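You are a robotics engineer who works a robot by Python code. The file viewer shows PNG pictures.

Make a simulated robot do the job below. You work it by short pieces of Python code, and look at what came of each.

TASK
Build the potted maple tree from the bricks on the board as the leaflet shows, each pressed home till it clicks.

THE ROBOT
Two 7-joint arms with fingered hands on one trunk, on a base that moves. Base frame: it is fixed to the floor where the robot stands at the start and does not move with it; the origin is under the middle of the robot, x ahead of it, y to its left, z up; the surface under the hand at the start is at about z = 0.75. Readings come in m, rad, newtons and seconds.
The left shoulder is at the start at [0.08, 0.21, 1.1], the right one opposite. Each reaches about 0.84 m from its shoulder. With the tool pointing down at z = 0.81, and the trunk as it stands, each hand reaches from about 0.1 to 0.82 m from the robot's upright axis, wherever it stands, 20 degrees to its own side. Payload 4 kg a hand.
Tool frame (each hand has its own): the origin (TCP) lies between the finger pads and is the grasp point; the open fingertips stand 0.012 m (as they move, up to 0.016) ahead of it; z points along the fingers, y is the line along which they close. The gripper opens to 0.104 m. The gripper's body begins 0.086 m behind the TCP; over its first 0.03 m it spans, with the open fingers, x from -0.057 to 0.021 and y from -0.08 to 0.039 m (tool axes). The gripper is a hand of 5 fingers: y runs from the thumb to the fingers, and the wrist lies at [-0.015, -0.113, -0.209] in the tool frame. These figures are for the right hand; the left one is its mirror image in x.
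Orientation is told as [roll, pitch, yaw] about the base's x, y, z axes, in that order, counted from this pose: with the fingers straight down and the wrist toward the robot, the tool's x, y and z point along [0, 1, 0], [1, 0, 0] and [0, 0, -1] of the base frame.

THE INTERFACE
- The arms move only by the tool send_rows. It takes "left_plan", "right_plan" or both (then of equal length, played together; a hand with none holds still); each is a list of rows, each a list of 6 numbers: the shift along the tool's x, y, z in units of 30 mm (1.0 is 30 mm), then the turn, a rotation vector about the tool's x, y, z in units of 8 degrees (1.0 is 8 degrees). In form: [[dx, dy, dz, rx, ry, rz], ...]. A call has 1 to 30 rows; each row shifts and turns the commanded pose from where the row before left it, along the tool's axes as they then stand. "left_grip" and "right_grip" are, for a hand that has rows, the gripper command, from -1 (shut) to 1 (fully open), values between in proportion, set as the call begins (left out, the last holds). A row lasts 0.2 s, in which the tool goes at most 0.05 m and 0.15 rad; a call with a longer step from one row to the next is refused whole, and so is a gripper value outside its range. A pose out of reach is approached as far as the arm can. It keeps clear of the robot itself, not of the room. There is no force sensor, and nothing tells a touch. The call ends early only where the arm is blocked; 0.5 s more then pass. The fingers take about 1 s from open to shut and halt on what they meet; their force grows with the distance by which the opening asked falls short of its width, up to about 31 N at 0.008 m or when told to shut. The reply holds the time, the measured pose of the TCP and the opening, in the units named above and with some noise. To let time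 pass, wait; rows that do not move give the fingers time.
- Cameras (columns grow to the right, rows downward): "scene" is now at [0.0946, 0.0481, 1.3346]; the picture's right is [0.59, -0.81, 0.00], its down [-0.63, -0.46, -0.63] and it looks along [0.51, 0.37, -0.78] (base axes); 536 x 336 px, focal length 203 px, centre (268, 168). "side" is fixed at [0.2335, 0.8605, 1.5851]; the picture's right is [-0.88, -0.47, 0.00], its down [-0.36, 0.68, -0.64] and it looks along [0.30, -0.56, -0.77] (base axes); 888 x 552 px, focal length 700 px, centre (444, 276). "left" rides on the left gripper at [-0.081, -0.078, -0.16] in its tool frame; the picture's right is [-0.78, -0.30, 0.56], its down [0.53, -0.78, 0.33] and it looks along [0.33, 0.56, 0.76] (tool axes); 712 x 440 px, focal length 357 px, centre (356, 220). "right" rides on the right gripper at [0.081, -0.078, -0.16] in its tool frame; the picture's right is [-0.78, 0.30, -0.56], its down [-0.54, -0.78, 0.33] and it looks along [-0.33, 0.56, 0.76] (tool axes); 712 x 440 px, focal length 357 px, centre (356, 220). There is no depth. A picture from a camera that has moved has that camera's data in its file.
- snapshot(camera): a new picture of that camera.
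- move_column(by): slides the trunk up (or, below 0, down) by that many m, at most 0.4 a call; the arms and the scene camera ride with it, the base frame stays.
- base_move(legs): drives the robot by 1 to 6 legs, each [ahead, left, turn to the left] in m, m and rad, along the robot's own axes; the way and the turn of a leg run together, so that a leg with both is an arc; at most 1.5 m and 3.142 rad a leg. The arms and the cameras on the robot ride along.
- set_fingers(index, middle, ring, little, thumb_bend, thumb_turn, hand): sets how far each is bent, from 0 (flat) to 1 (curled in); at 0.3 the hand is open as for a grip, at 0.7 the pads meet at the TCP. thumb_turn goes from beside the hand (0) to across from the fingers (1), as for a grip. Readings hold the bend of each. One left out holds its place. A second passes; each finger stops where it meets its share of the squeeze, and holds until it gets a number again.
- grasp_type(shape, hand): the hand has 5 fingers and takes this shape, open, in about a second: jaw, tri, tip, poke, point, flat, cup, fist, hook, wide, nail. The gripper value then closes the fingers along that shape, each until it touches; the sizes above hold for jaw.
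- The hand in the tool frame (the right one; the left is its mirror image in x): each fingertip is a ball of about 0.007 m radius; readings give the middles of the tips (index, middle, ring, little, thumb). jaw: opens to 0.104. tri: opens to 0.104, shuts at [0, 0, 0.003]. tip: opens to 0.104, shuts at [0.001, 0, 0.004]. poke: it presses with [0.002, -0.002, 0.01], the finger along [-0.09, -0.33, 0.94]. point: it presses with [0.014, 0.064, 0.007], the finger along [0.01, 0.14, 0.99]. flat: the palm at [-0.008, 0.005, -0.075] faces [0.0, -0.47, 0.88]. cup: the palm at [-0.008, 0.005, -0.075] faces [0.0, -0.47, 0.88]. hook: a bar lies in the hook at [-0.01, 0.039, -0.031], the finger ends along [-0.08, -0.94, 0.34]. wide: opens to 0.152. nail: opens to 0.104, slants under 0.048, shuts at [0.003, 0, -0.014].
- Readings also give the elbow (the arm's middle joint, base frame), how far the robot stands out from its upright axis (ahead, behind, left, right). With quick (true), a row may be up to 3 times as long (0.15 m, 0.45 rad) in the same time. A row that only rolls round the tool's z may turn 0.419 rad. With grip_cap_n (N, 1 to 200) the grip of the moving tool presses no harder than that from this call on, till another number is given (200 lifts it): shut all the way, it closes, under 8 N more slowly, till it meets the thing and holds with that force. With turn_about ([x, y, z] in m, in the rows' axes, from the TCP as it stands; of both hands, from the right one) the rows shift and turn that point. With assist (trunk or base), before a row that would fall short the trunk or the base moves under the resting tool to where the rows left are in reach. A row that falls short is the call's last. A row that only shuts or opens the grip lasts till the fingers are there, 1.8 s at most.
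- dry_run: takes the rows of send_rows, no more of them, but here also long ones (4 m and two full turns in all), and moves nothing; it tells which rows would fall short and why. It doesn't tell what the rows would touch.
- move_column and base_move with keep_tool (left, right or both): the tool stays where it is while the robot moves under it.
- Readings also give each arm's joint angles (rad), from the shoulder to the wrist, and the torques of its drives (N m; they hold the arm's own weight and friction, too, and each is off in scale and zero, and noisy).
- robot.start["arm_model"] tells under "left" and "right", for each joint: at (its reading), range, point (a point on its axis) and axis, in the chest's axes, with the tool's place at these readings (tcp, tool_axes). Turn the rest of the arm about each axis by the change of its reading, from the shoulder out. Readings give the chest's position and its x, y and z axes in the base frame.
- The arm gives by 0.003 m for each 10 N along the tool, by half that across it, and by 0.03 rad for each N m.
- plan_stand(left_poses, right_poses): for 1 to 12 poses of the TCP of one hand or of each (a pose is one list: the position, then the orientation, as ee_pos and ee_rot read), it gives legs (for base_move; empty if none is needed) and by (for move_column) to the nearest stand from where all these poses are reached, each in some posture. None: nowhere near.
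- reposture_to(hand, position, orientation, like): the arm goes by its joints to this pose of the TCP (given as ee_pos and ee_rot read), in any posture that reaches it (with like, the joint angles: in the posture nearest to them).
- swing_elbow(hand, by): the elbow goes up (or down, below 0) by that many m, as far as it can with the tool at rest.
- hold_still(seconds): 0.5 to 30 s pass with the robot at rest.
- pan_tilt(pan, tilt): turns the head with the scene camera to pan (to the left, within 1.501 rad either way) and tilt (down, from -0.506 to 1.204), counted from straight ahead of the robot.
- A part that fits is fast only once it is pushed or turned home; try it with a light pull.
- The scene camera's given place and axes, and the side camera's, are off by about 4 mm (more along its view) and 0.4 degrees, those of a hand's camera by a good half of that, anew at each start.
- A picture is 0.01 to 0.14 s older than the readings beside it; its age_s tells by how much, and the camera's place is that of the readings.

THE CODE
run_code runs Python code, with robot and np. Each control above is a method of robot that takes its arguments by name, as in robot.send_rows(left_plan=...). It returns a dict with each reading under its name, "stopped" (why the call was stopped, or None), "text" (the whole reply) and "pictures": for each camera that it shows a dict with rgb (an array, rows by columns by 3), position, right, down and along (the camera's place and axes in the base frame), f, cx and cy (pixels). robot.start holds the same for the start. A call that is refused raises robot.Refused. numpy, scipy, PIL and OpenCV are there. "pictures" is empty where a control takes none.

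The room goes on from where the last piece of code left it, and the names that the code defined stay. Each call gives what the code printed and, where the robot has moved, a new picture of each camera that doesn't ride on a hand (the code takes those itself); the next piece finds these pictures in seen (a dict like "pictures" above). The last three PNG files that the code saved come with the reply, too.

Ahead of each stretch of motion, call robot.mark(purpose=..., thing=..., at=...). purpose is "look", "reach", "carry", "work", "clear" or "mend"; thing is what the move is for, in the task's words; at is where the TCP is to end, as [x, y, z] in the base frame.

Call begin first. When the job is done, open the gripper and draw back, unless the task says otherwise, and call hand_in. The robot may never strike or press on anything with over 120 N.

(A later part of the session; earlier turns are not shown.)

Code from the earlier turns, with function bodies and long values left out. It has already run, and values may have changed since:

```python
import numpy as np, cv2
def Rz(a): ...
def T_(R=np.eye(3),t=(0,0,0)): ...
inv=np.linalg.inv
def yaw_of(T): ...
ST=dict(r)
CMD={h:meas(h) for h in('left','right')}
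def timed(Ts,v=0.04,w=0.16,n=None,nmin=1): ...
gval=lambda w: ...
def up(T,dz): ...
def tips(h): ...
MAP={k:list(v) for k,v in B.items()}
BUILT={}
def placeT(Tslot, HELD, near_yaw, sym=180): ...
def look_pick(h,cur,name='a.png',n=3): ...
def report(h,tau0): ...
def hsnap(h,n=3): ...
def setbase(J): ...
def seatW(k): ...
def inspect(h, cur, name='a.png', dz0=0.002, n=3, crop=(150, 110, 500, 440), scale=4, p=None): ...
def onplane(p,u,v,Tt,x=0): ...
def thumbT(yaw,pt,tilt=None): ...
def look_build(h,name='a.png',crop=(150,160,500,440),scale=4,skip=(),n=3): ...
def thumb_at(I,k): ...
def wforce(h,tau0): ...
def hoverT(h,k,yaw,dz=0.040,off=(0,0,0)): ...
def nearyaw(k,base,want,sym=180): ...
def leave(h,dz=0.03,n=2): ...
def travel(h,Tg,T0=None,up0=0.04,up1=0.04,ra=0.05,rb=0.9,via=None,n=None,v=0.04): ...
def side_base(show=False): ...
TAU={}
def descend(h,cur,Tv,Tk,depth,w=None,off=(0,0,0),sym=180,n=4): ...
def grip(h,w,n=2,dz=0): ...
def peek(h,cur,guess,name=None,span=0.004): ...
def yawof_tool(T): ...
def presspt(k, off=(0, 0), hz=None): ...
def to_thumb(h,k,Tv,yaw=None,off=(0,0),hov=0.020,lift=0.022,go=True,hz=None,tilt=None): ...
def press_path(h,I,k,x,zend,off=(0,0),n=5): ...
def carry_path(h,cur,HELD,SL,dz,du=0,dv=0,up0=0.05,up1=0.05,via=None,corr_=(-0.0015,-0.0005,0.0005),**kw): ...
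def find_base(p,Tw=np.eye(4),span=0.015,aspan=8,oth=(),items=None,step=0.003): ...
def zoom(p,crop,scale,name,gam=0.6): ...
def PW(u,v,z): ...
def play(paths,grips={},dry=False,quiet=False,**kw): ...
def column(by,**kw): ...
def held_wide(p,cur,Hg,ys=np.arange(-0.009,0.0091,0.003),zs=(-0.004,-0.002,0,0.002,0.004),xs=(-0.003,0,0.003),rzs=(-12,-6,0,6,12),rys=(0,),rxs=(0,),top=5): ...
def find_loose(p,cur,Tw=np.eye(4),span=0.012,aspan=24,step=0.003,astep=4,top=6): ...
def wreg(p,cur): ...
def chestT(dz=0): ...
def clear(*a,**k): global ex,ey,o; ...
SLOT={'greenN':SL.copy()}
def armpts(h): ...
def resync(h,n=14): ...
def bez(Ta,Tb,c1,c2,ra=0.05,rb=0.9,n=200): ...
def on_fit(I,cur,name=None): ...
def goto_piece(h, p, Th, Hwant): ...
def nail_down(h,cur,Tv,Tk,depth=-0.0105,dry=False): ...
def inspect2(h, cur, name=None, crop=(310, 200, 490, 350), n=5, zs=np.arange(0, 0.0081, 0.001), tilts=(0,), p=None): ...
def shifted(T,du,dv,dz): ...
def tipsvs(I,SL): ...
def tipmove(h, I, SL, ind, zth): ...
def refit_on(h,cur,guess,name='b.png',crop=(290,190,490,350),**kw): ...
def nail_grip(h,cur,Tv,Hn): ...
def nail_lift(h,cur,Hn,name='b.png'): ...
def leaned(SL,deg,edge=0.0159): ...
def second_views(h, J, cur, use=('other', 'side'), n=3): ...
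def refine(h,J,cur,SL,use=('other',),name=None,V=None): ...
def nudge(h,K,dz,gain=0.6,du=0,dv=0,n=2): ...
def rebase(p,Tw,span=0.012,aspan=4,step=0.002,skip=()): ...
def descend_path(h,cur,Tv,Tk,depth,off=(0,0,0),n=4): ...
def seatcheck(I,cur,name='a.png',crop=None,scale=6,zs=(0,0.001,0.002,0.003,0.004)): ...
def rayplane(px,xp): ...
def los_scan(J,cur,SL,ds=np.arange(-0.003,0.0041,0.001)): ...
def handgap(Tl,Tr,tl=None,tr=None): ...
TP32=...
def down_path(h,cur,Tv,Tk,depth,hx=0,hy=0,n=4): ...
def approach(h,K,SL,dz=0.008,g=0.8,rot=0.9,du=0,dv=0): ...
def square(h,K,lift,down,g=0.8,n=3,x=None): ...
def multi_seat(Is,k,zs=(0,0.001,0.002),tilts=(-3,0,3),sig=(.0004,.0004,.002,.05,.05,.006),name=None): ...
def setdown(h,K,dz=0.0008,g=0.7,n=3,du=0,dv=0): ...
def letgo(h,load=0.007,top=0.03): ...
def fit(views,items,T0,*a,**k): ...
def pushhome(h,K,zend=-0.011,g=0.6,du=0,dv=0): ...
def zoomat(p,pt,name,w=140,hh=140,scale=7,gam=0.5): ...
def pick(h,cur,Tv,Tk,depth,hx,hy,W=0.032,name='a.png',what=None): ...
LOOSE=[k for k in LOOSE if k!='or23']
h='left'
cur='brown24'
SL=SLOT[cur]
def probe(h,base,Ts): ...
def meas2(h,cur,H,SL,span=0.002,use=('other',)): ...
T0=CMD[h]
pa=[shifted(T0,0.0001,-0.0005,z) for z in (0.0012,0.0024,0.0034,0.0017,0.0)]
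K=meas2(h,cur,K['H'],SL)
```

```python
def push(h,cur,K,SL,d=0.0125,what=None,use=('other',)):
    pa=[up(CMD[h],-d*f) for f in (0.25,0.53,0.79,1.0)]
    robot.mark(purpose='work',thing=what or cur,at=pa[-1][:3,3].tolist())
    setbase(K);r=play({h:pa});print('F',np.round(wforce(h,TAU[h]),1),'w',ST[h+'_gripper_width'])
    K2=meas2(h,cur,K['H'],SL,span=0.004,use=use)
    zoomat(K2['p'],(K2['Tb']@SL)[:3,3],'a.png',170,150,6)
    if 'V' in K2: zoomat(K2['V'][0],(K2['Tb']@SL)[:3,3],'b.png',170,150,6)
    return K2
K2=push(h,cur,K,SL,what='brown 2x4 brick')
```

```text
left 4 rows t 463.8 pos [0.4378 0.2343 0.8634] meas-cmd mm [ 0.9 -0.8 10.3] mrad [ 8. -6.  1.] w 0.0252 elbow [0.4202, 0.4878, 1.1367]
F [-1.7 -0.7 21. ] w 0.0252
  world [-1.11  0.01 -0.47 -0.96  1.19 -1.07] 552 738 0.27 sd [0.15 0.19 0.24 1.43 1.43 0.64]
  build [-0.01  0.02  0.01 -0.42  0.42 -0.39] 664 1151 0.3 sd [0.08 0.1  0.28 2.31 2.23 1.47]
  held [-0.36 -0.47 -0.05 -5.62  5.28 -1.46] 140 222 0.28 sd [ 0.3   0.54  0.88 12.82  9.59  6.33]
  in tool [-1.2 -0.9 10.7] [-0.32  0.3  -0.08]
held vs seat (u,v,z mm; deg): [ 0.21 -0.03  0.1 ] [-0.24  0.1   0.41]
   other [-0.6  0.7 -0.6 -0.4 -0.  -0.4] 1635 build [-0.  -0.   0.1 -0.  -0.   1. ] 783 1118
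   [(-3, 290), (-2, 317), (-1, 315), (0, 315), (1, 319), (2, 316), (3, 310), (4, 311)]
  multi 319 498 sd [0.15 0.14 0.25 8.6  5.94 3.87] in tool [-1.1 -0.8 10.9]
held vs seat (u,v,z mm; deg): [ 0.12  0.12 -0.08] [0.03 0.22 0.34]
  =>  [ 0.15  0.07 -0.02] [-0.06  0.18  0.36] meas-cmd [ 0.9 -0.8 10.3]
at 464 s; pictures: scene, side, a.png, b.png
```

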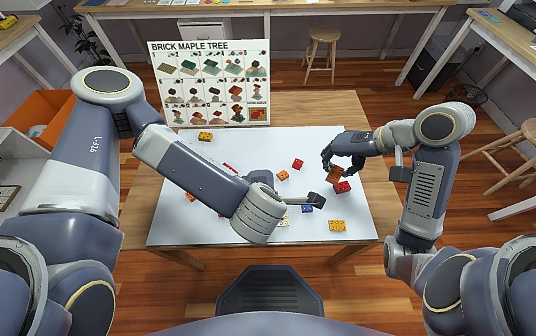

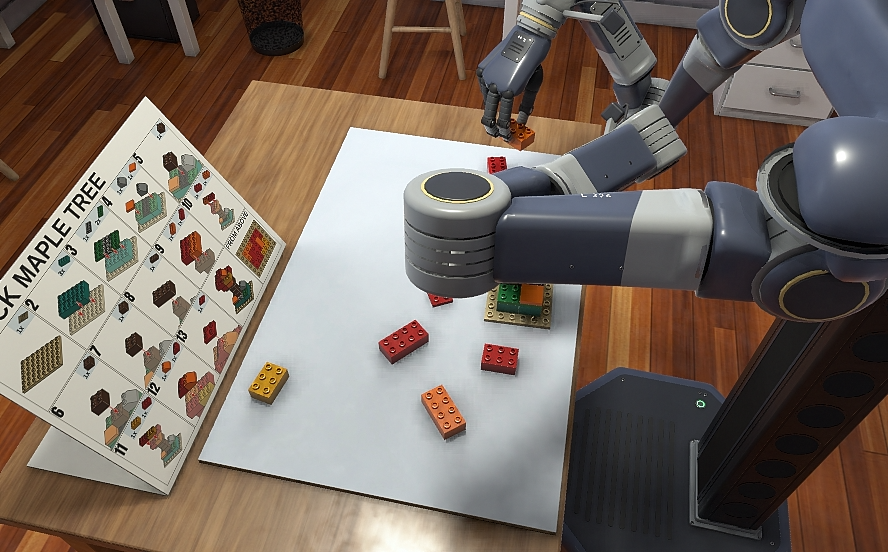

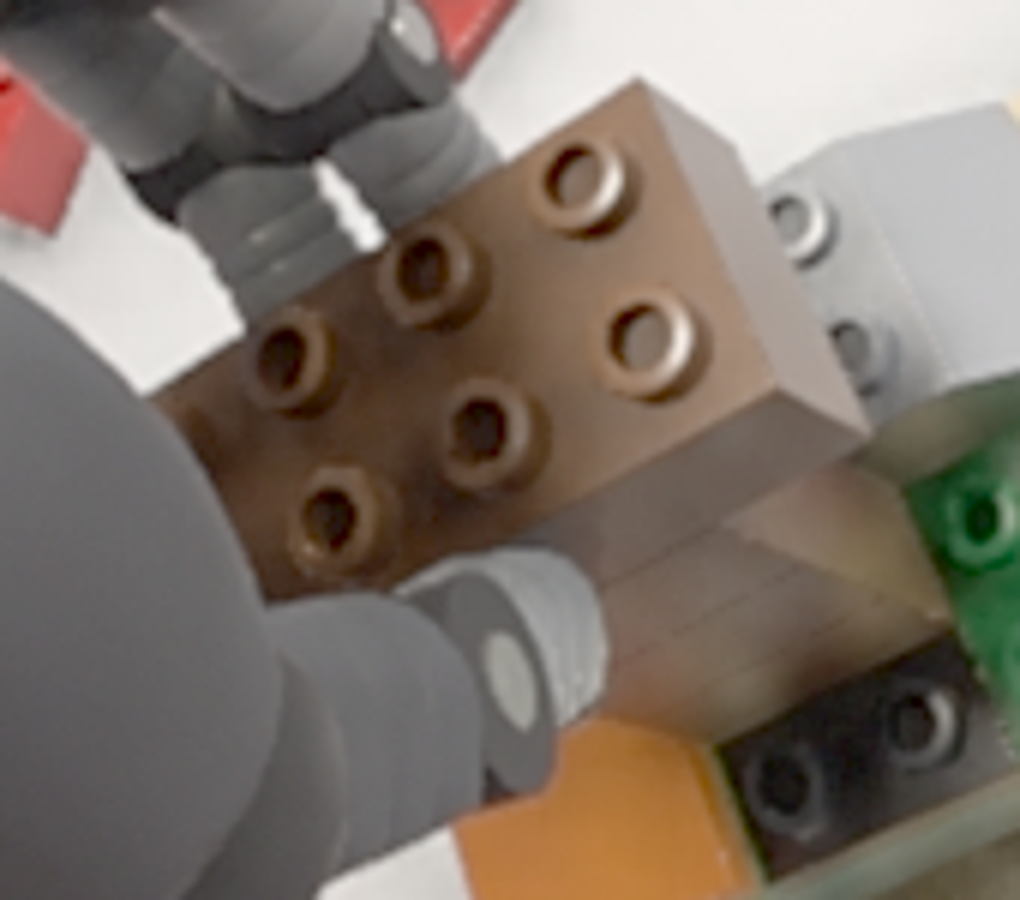

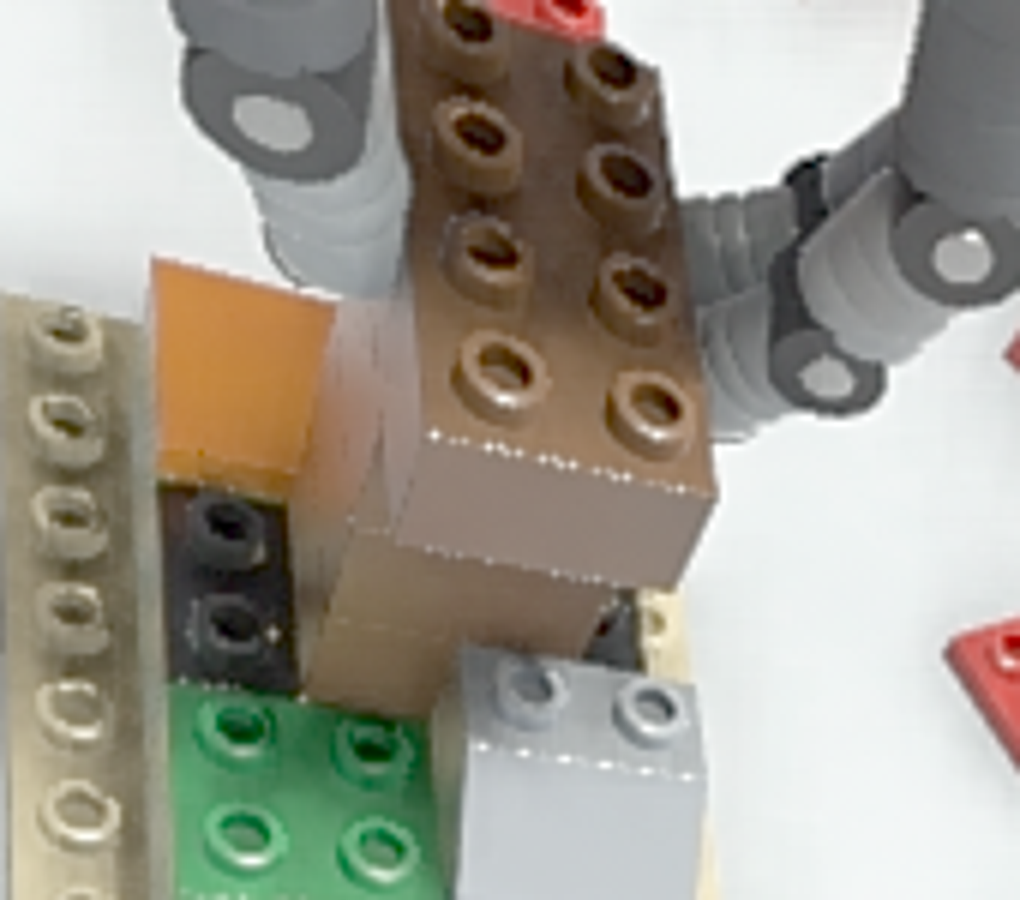

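```python
setbase(K2);BUILT[cur]=SL.copy();yb=yaw_of(MAP['base'][1])
cur='red24';lg=letgo(h,0.0088,0.028);T1=lg[-1]
y=nearyaw(cur,90,-25,180);Gl=hoverT(h,cur,y,0.048)
pal=lg+timed(bez(T1,Gl,T1[:3,3]+[0.03,0.07,0.025],Gl[:3,3]+[0,0,0.09],0.1,0.9))
c=clear(h,pal[4:]+[up(Gl,-0.032)],tp=TP32[h],skip=(cur,));print(y,len(pal),c);play({h:pal+[up(Gl,-0.032)]},dry=True)
```

```text
-24.42308430412382 16 [(10.5, 'brown24', 1.5), (29.1, 'brownF', 1.25), (37.3, 'or24', 12.0), (46.9, 'brownR', 0.0)]
17 rows every row is in reach
left fingertips at the last pose, as now bent (base frame): [[0.555, 0.385, 0.774], [0.562, 0.401, 0.774], [0.548, 0.425, 0.843], [0.552, 0.437, 0.848], [0.522, 0.41, 0.775]]
at 464 s; pictures: scene, side
```

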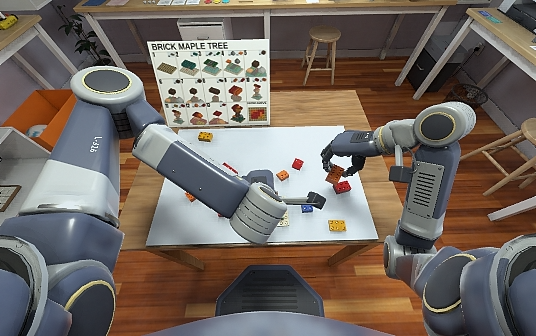

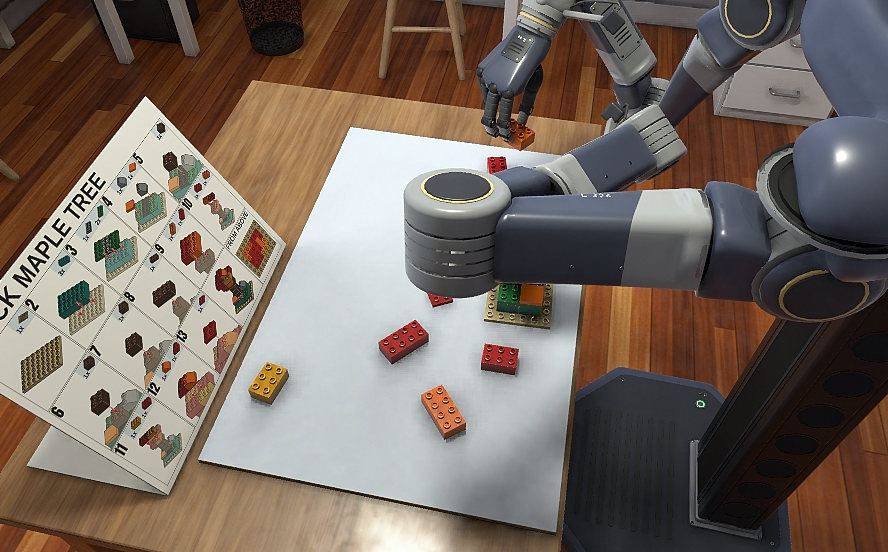

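```python
robot.mark(purpose='reach',thing='red 2x4 brick',at=up(Gl,-0.032)[:3,3].tolist())
r=play({h:pal},{h:gval(0.052)})
pg,Tvg,Tkg,ig=look_pick(h,cur,'c.png')
Ir=look_build('right',None,n=3);setbase(Ir);multi_seat([Ir],'brown24',zs=(0,0.001),tilts=(-2,2));
```

```text
left 16 rows t 468.2 pos [0.5407 0.4021 0.8096] meas-cmd mm [-0.7  1.2  2.1] mrad [ 5.  3. -2.] w 0.0518 elbow [0.247, 0.6476, 1.1524]
world [-0.36 -1.03 -1.09 -0.8  -2.03 -2.17] 565 810 0.28
brick [-0.04 -0.05  0.   -0.24  0.13  1.19] 203 290 0.22 sd [0.12 0.12 0.19 1.97 1.94 4.17]
vis-cmd [-0.3  0.2  2.2] [ 4.9  3.  -0.4] brick in tool [-0.5  1.  46.9]
  world [ 0.1  0.  -0.8 -0.2  0.8 -0.9] 1104 build [ 0.2 -0.   0.   1.1 -0.3  1. ] 1131 1591
   brown24 (200, [0.06, -0.08, 0.15], [-0.1, 0.2, 0.2]) of 294
   brown24 (199, [0.07, -0.05, 0.19], [0.1, 0.2, 0.2]) of 294
   brown24 (199, [0.06, -0.1, 0.22], [-0.1, 0.3, 0.2]) of 294
at 468 s; pictures: scene, side, c.png
```

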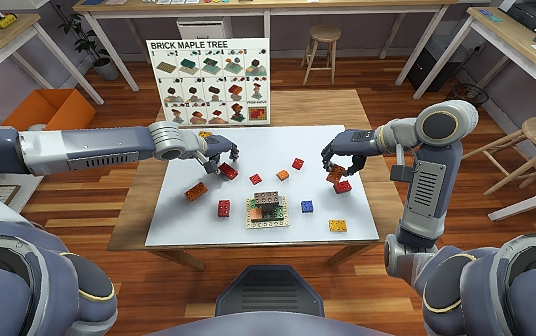

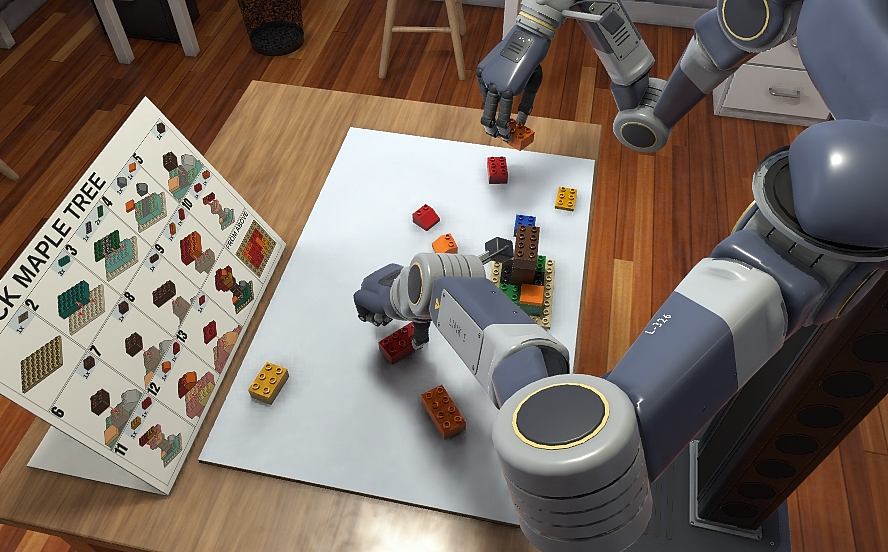

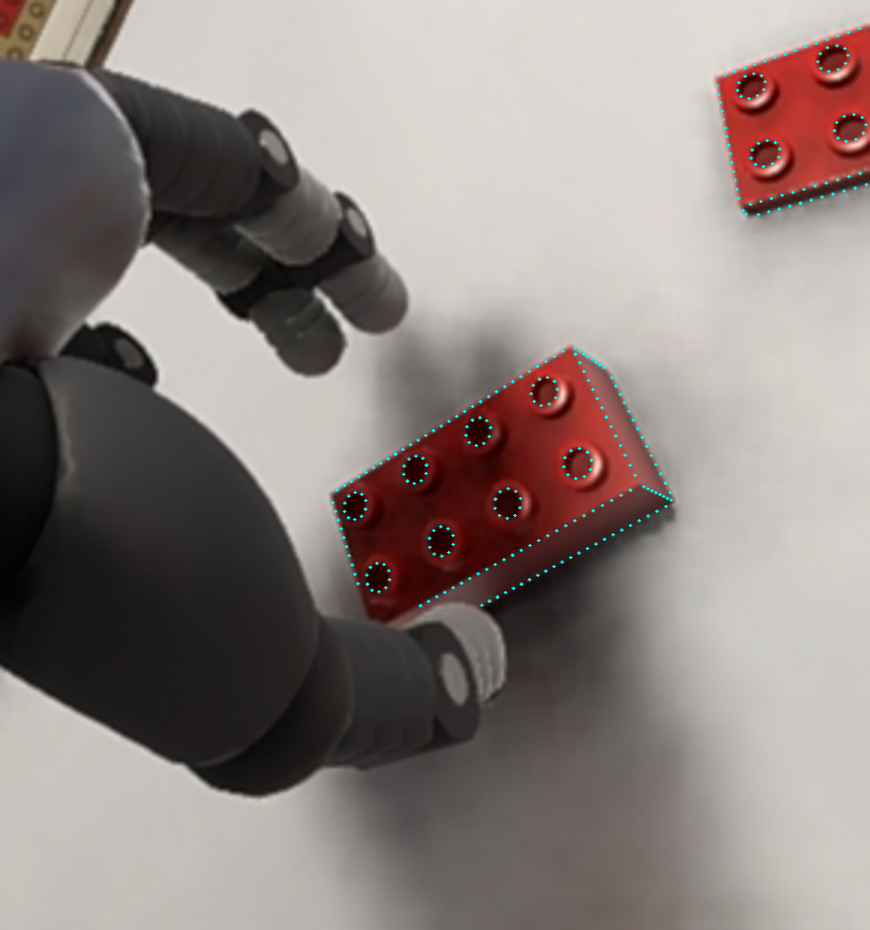

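```python
Hh=pick(h,cur,Tvg,Tkg,0.0165,-0.001,-0.0005,what='red 2x4 brick')
LOOSE=[k for k in LOOSE if k!=cur]
def plan_carry(h,cur,Hh,near,sym,dz=0.016,du=0,dv=0,c1=(0,0,0.13),c2=(-0.05,0.03,0.05),corr=(0,0,0.001),ra=0.15,rb=0.9,v=0.035):
    Tt,a=placeT(MAP['base'][1]@SLOT[cur],Hh,near,sym);SLOT[cur]=SLOT[cur]@T_(Rz(np.radians(a)));SL=SLOT[cur]
    G=MAP['base'][1]@T_(t=(du,dv,dz))@SL@inv(Hh);G[:3,3]-=np.array(corr);Rb=MAP['base'][1][:3,:3]
    pa=timed(bez(CMD[h],G,CMD[h][:3,3]+Rb@np.array(c1),G[:3,3]+Rb@np.array(c2),ra,rb),v=v)
    oh='right' if h=='left' else 'left';hg=handgap(pa,[CMD[oh]]*len(pa)) if h=='left' else handgap([CMD[oh]]*len(pa),pa)
    print(len(pa),'yaw',round(yawof_tool(G),1),clear(h,pa,held=(MAP[cur][0],Hh),tp=tips(h)),hg);play({h:pa+[up(G,-dz-0.012)]},dry=True)
    return pa,SL
pa,SL=plan_carry(h,cur,Hh,yb,180,c2=(-0.03,0.04,0.055))
```

```text
[(41.4, 'or24', 3.0), (58.6, 'redpl', 3.0), (73.3, 'red23N', 3.0), (82.7, 'brown24', 3.0)]
left 4 rows t 469.4 pos [0.5419 0.3996 0.7787] meas-cmd mm [-1.  -1.4  1.7] mrad [10.  5. -4.] w 0.0518 elbow [0.252, 0.6466, 1.125]
left 2 rows t 470.9 pos [0.5419 0.3995 0.7791] meas-cmd mm [-1.  -1.5  2.1] mrad [10.  4. -4.] w 0.0271 elbow [0.252, 0.6466, 1.125]
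 w 0.0271 tips [[-8.8, 20.3, 3.9], [8.6, 21.7, 4.3], [-0.3, -20.9, 2.3]] F tool [-0.6  0.9  0.8]
 in tool [-0.4 -0.5 15.5] over board 0.9 tilt [-0.2 -1.4] 141 218 tcp over board 16.4
left 4 rows t 472.6 pos [0.5405 0.3994 0.799 ] meas-cmd mm [-2.4 -1.6  4. ] mrad [ 8.  5. -4.] w 0.0228 elbow [0.2503, 0.6472, 1.1451]
 w 0.0228 tips [[-8.1, 20.3, 3.8], [8.9, 19.6, 4.5], [-0.2, -21.3, 2.1]] F tool [-0.6  1.   1.7]
 in tool [-0.1 -0.9 16.1] over board 19.2 tilt [-0.2 -1.5] 151 217 tcp over board 35.3
13 yaw -71.8 [(10.7, 'brown24', 12.0), (29.9, 'brownF', 12.0), (46.5, 'redpl', 0.0), (49.1, 'brownR', 12.0)] (118, 12, [8.0, 38.0, -41.0, 11.0], [9.0, 38.0, -41.0, 11.0])
14 rows every row is in reach
left fingertips at the last pose, as now bent (base frame): [[0.431, 0.227, 0.872], [0.447, 0.232, 0.872], [0.454, 0.261, 0.94], [0.465, 0.267, 0.945], [0.425, 0.268, 0.872]]
at 473 s; pictures: scene, side, a.png
```

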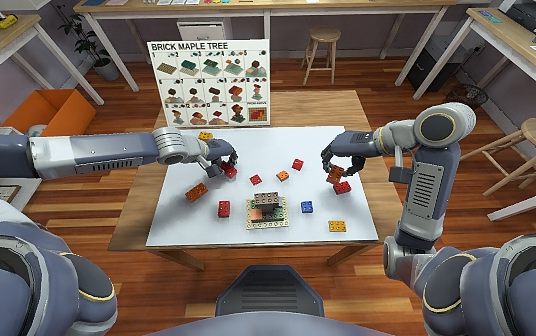

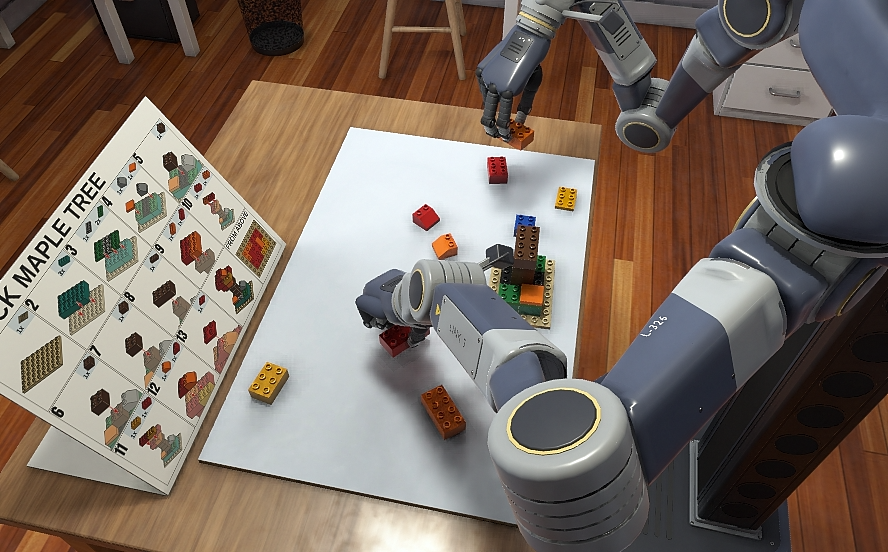

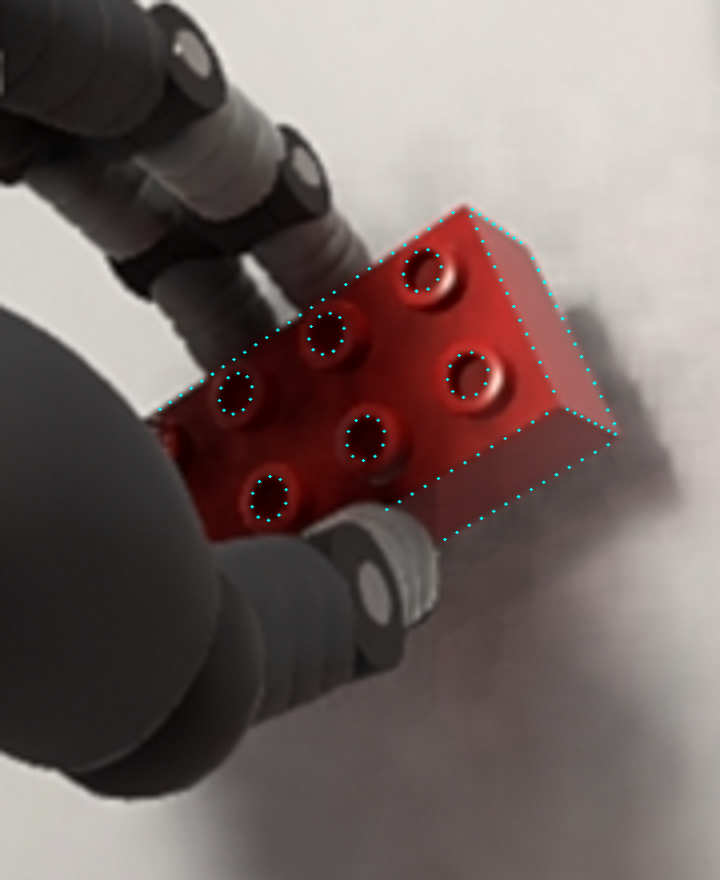

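```python
robot.mark(purpose='carry',thing='red 2x4 brick',at=pa[-1][:3,3].tolist())
r=play({h:pa});K=meas2(h,cur,Hh,SL,span=0.004)
if abs(K['x'][0])<0.005 and abs(K['x'][1])<0.005:
    r=play({h:approach(h,K,SL,dz=0.006,g=0.8,rot=0.8)});TAU[h]=ST[h+'_joint torques'];K=meas2(h,cur,K['H'],SL)
zoomat(K['p'],(K['Tb']@SL)[:3,3],'a.png',170,150,6)
```

```text
left 13 rows t 475.7 pos [0.4324 0.2486 0.9038] meas-cmd mm [0.3 0.4 1.2] mrad [4. 5. 1.] w 0.0233 elbow [0.2843, 0.6324, 1.1597]
  world [-0.66 -0.1  -0.94  0.07 -0.22 -0.75] 596 844 0.28 sd [0.42 0.36 0.38 1.77 2.28 1.18]
  build [-0.1   0.18 -0.06 -0.68  0.16 -1.39] 751 1271 0.32 sd [0.1  0.1  0.3  1.83 1.6  1.59]
  held [  0.57  -0.58   0.42  -6.33 -10.93 -10.37] 140 210 0.26 sd [ 0.26  0.4   0.73 10.22  9.5   6.92]
  in tool [-0.8 -1.5 15.7] [-0.36 -0.63 -0.59]
held vs seat (u,v,z mm; deg): [-0.97 -0.74 16.8 ] [-0.9   0.75 -0.37]
   other [-0.1  0.2 -0.9 -0.9 -0.8 -0.9] 1579 build [-0.1 -0.1  0.1 -0.1  0.1  1.4] 952 1378
   [(-3, 133), (-2, 137), (-1, 165), (0, 171), (1, 174), (2, 173), (3, 161), (4, 131)]
  multi 174 251 sd [ 0.11  0.12  0.17 10.1   7.15  5.79] in tool [-0.6 -1.1 16.3]
held vs seat (u,v,z mm; deg): [-0.61 -0.59 16.14] [-0.99  0.73 -0.58]
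  =>  [-0.73 -0.64 16.36] [-0.96  0.74 -0.51] meas-cmd [0.3 0.4 1.2]
left 3 rows t 476.6 pos [0.4309 0.2488 0.8929] meas-cmd mm [-1.5  0.8  0.4] mrad [ 7. -0.  1.] w 0.0233 elbow [0.2809, 0.6331, 1.1558]
  world [ 0.57  0.02 -1.08 -0.28 -0.1  -0.12] 593 844 0.29 sd [0.4  0.34 0.37 1.71 2.2  1.2 ]
  build [-0.14  0.11  0.06 -1.87  0.67 -0.06] 743 1243 0.31 sd [0.1  0.1  0.29 1.73 1.71 1.53]
  held [ 0.24 -0.35  0.57 -2.94 -3.08  0.95] 139 211 0.28 sd [0.27 0.39 0.72 9.88 9.79 7.06]
  in tool [-0.9 -1.5 15.7] [-0.17 -0.18  0.05]
held vs seat (u,v,z mm; deg): [-0.71 -1.68  5.93] [ 0.1   0.29 -0.07]
   other [-0.1  0.1 -1.  -0.9 -1.5 -1. ] 1525 build [-0.  -0.1  0.1 -0.   0.   0.7] 915 1327
   [(-3, 138), (-2, 141), (-1, 164), (0, 173), (1, 167), (2, 156), (3, 146), (4, 136)]
  multi 173 259 sd [0.1  0.14 0.2  9.75 6.85 5.32] in tool [-0.7 -1.3 16.1]
held vs seat (u,v,z mm; deg): [-0.5  -1.49  5.62] [ 0.28  0.23 -0.09]
  =>  [-0.57 -1.55  5.72] [ 0.22  0.25 -0.08] meas-cmd [-1.5  0.8  0.4]
at 477 s; pictures: scene, side, a.png
```

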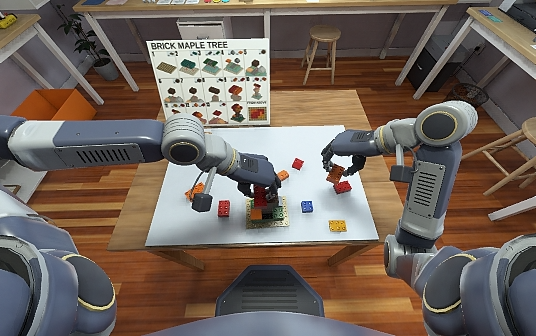

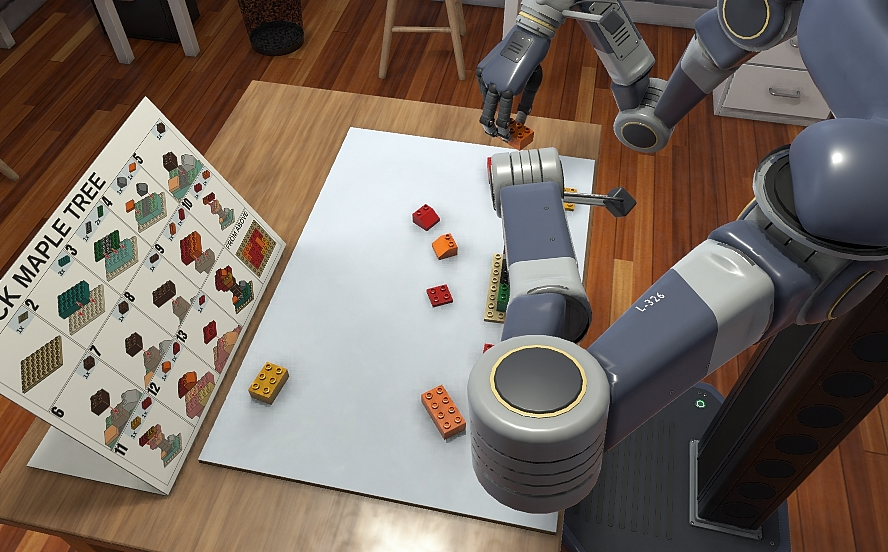

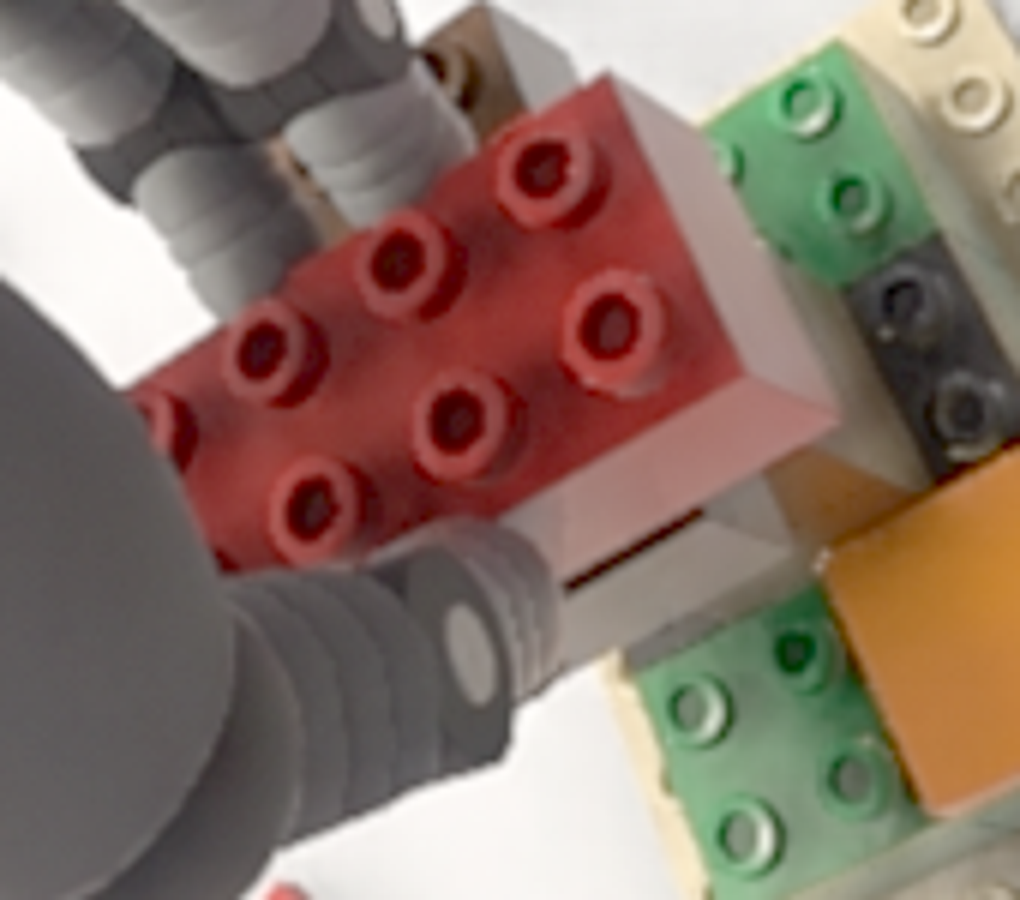

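```python
def slide_in(h,K,g=1.0,z1=0.0037,z2=0.0022):
    x=K['x'];out=[]
    for f,z in ((0.15,z1+0.0006),(0.45,z1),(0.75,z1),(1.0,z1-0.0003),(1.0,z2)):
        out.append(setdown(h,K,dz=z,g=g*f)[-1])
    return out
r=play({h:slide_in(h,K,0.95)});print('F',np.round(wforce(h,TAU[h]),1))
K=meas2(h,cur,K['H'],SL);zoomat(K['p'],(K['Tb']@SL)[:3,3],'a.png',170,150,6)
```

```text
left 5 rows t 478.1 pos [0.4334 0.2489 0.8909] meas-cmd mm [-0.6  0.9  1.9] mrad [ 7.  2. -0.] w 0.0234 elbow [0.2838, 0.6319, 1.1542]
F [-1.9 -2.1  4.4]
  world [ 0.44 -0.07  0.11  1.21 -1.52 -2.73] 590 844 0.29 sd [0.4  0.34 0.36 1.69 2.2  1.19]
  build [ 0.05  0.32  0.17 -2.91  0.89 -0.11] 718 1249 0.29 sd [0.1  0.1  0.29 1.89 1.65 1.52]
  held [  0.06  -0.25   0.7    0.56 -16.32   8.9 ] 140 210 0.27 sd [0.26 0.38 0.68 9.82 9.49 7.05]
  in tool [-1.  -1.5 15.4] [ 0.03 -0.94  0.51]
held vs seat (u,v,z mm; deg): [-0.45 -0.19  3.94] [-0.62  0.2   0.42]
   other [ 0.2  0.  -0.7 -0.3  0.7 -0.7] 1493 build [-0.  -0.1  0.1 -0.1  0.1  1. ] 881 1315
   [(-3, 141), (-2, 164), (-1, 164), (0, 174), (1, 175), (2, 179), (3, 153), (4, 145)]
  multi 179 271 sd [0.1  0.13 0.2  9.58 6.89 5.39] in tool [-0.9 -1.3 16. ]
held vs seat (u,v,z mm; deg): [-0.16 -0.08  3.31] [-0.8   0.24  0.3 ]
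  =>  [-0.26 -0.11  3.52] [-0.74  0.22  0.34] meas-cmd [-0.6  0.9  1.9]
at 478 s; pictures: scene, side, a.png
```

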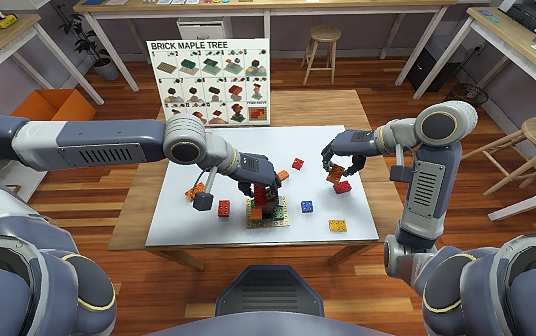

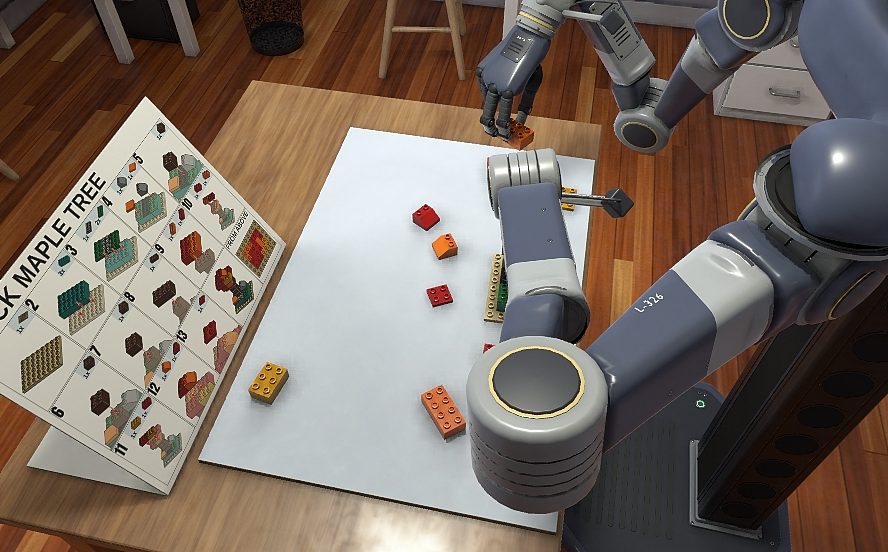

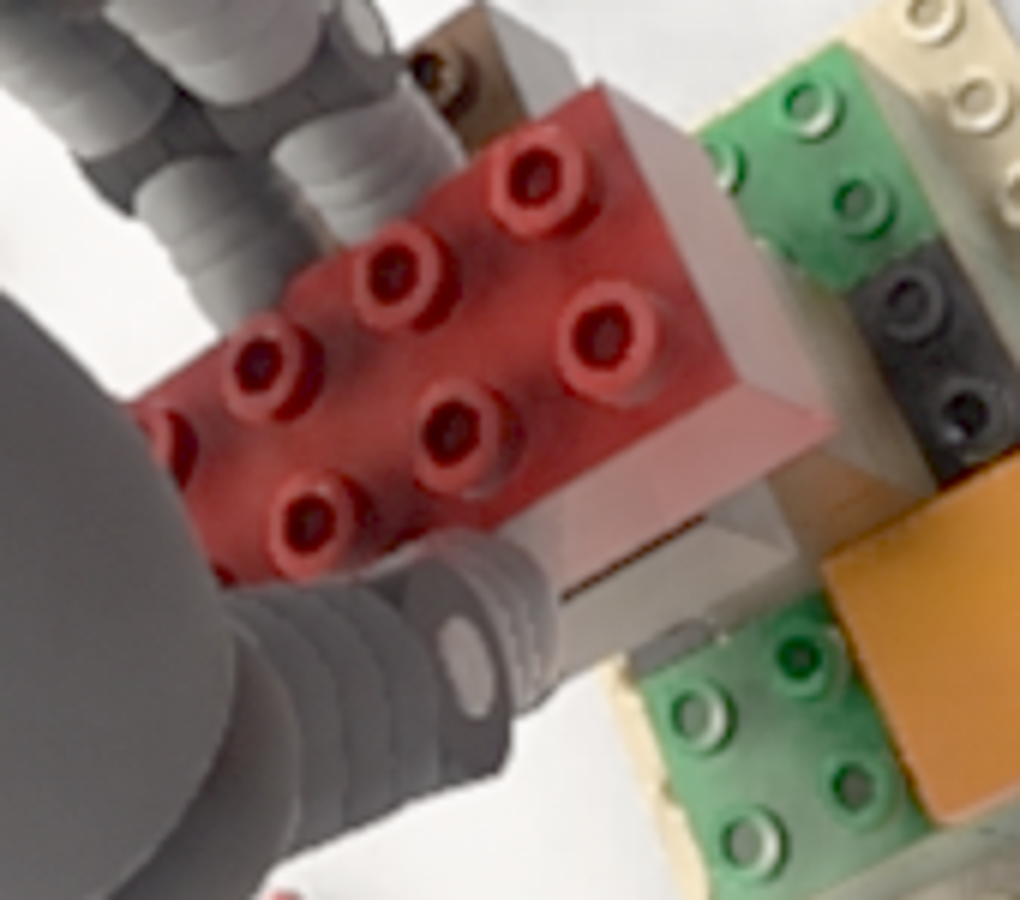

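```python
K2=push(h,cur,K,SL,d=0.0125,what='red 2x4 brick')
```

```text
left 4 rows t 479.4 pos [0.4338 0.2461 0.8841] meas-cmd mm [-0.2 -1.9  7.6] mrad [ 5. -4.  4.] w 0.0247 elbow [0.2831, 0.635, 1.1496]
F [-3.9 -1.1 18.4] w 0.0247
  world [ 0.17  0.28  0.09  0.17 -0.2  -0.67] 600 844 0.29 sd [0.38 0.32 0.35 1.65 2.16 1.19]
  build [ 0.   -0.03  0.   -2.09  0.59  0.23] 733 1227 0.31 sd [0.1  0.1  0.28 1.77 1.81 1.53]
  held [  0.01   0.87  -0.95 -10.     5.46  -2.07] 142 209 0.31 sd [ 0.31  0.45  0.75 11.25  9.94  6.95]
  in tool [-0.8 -2.5 13. ] [-0.57  0.31 -0.12]
held vs seat (u,v,z mm; deg): [-0.4  -0.4   0.58] [-0.35  0.54  0.25]
   other [-0.9  0.4 -1.1 -0.3 -0.3  0.2] 1470 build [-0.  -0.1  0.1 -0.1  0.   0.4] 857 1282
   [(-3, 127), (-2, 138), (-1, 176), (0, 177), (1, 176), (2, 179), (3, 159), (4, 127)]
  multi 179 268 sd [ 0.1   0.15  0.21 10.52  7.01  5.1 ] in tool [-0.6 -2.  13.8]
held vs seat (u,v,z mm; deg): [ 0.19 -0.19 -0.24] [-0.56  0.09  0.01]
  =>  [-0.   -0.26  0.03] [-0.49  0.24  0.09] meas-cmd [-0.2 -1.9  7.6]
at 479 s; pictures: scene, side, a.png, b.png
```

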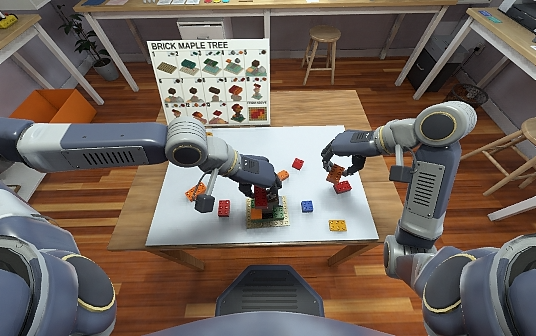

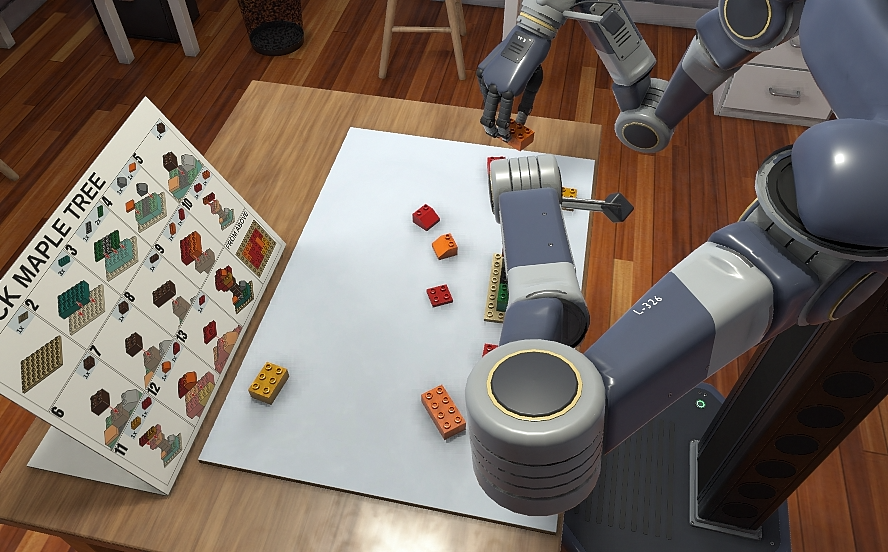

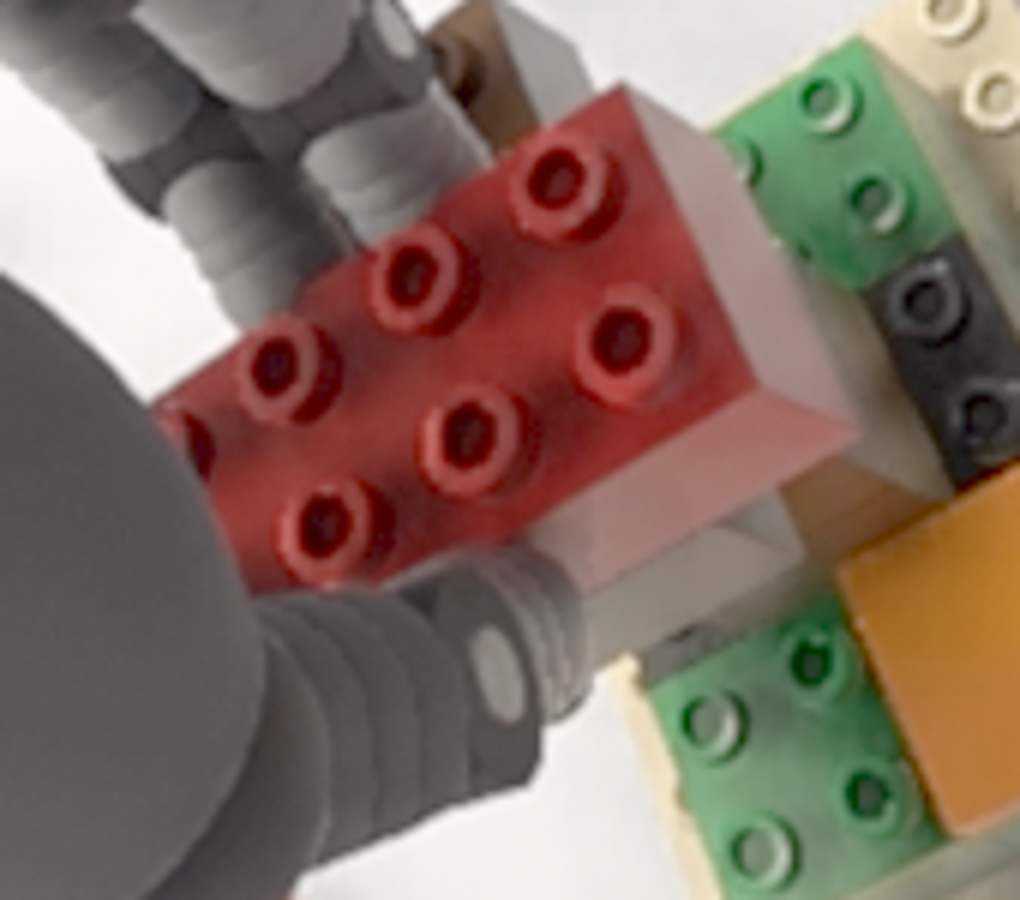

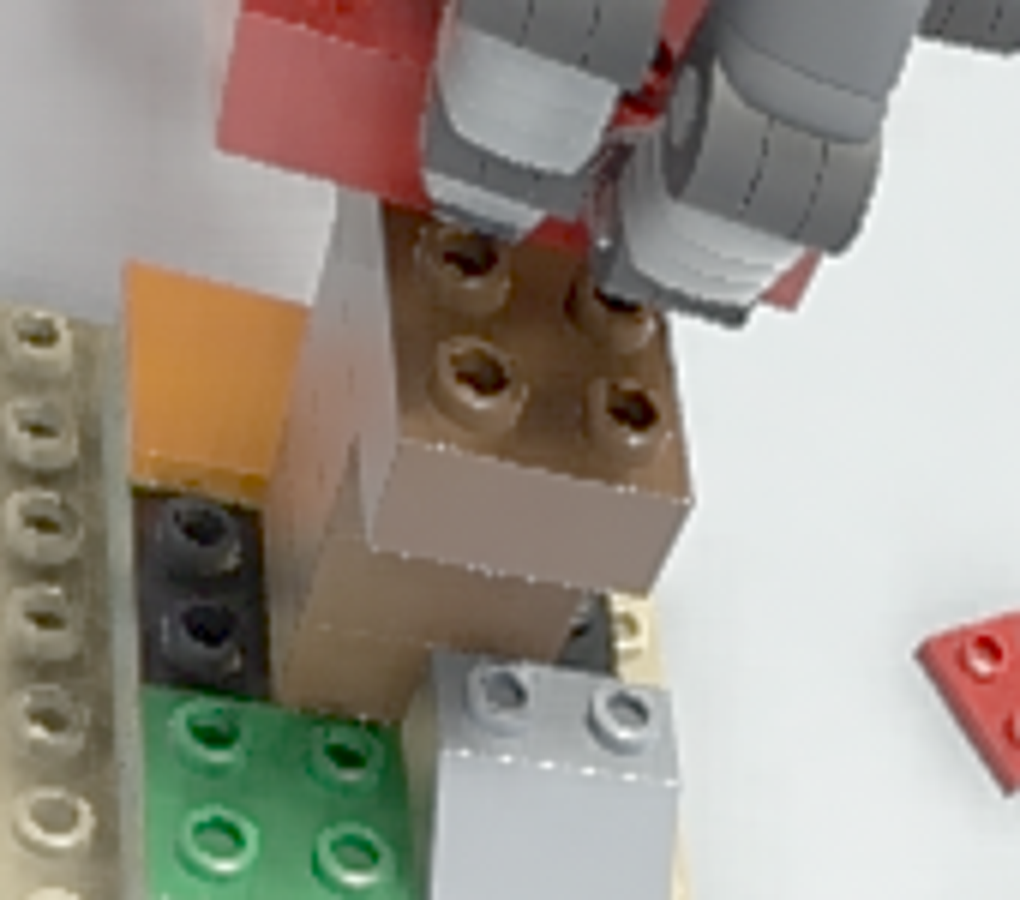

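```python
setbase(K2);BUILT[cur]=SL.copy();yb=yaw_of(MAP['base'][1])
cur='or24';lg=letgo(h,0.0062,0.028);T1=lg[-1]
y=nearyaw(cur,0,-33,180);Gl=hoverT(h,cur,y,0.048)
Rb=MAP['base'][1][:3,:3];pal=lg+timed(bez(T1,Gl,T1[:3,3]+Rb@[-0.07,0.02,0.03],Gl[:3,3]+[0,0,0.09],0.1,0.9))
TP64={k:TP32[k]+np.array([[0,0.0105,0],[0,0.0105,0],[0,0,0],[0,0,0],[0,-0.0105,0]]) for k in TP32}
c=clear(h,pal[3:]+[up(Gl,-0.035)],tp=TP64[h],skip=(cur,));print(y,len(pal),c);d=play({h:pal+[up(Gl,-0.035)]},dry=True)
```

```text
-33.02985701026941 16 [(14.5, 'red24', 2.75), (15.2, 'brown24', 0.0), (38.1, 'brownF', 0.0), (56.2, 'brownR', 0.0)]
17 rows every row is in reach
left fingertips at the last pose, as now bent (base frame): [[0.452, 0.455, 0.771], [0.462, 0.469, 0.772], [0.452, 0.494, 0.841], [0.457, 0.505, 0.846], [0.423, 0.484, 0.773]]
at 479 s; pictures: scene, side
```

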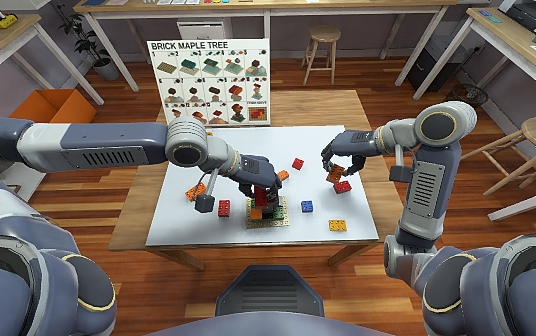

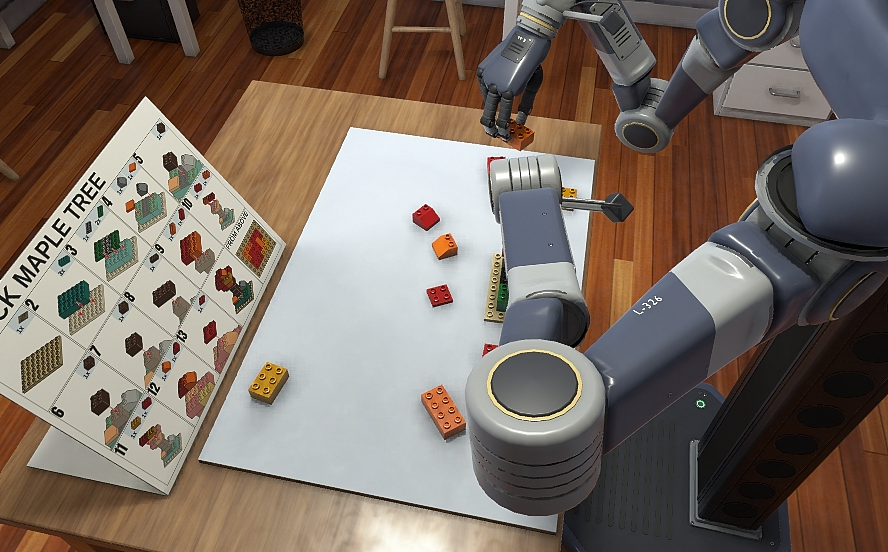

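```python
robot.mark(purpose='reach',thing='orange 2x4 brick',at=up(Gl,-0.035)[:3,3].tolist())
r=play({h:pal},{h:gval(0.084)})
pg,Tvg,Tkg,ig=look_pick(h,cur,'c.png')
Ir=look_build('right',None,n=3);setbase(Ir);multi_seat([Ir],'red24',zs=(0,0.001),tilts=(-2,2));zoomat(Ir['p'],(Ir['Tb']@SLOT['red24'])[:3,3],'a.png',170,150,6)
```

```text
left 16 rows t 483.2 pos [0.4393 0.4711 0.8131] meas-cmd mm [-2.6  0.3  4.6] mrad [6. 4. 3.] w 0.0838 elbow [0.0976, 0.6599, 1.124]
world [ 0.53  0.99 -0.42  1.33 -1.32  1.48] 638 871 0.28
brick [-0.24  0.1   0.02 -0.19  0.12  0.24] 231 316 0.26 sd [0.13 0.11 0.19 1.96 1.95 3.93]
vis-cmd [-2.8  0.8  3.9] [6.  5.7 2.9] brick in tool [ 0.9  2.6 49.7]
  world [-0.7  0.4 -1.2 -0.1  1.4 -0. ] 902 build [ 0.2 -0.2  0.1 -0.5  0.3  1.6] 1133 1614
   red24 (113, [0.01, -0.04, 0.07], [0.1, 0.1, 0.1]) of 144
   red24 (113, [0.01, -0.06, 0.13], [0.1, 0.3, 0.1]) of 144
   red24 (113, [0.0, -0.02, 0.1], [0.2, 0.2, -0.0]) of 144
at 483 s; pictures: scene, side, c.png, a.png
```

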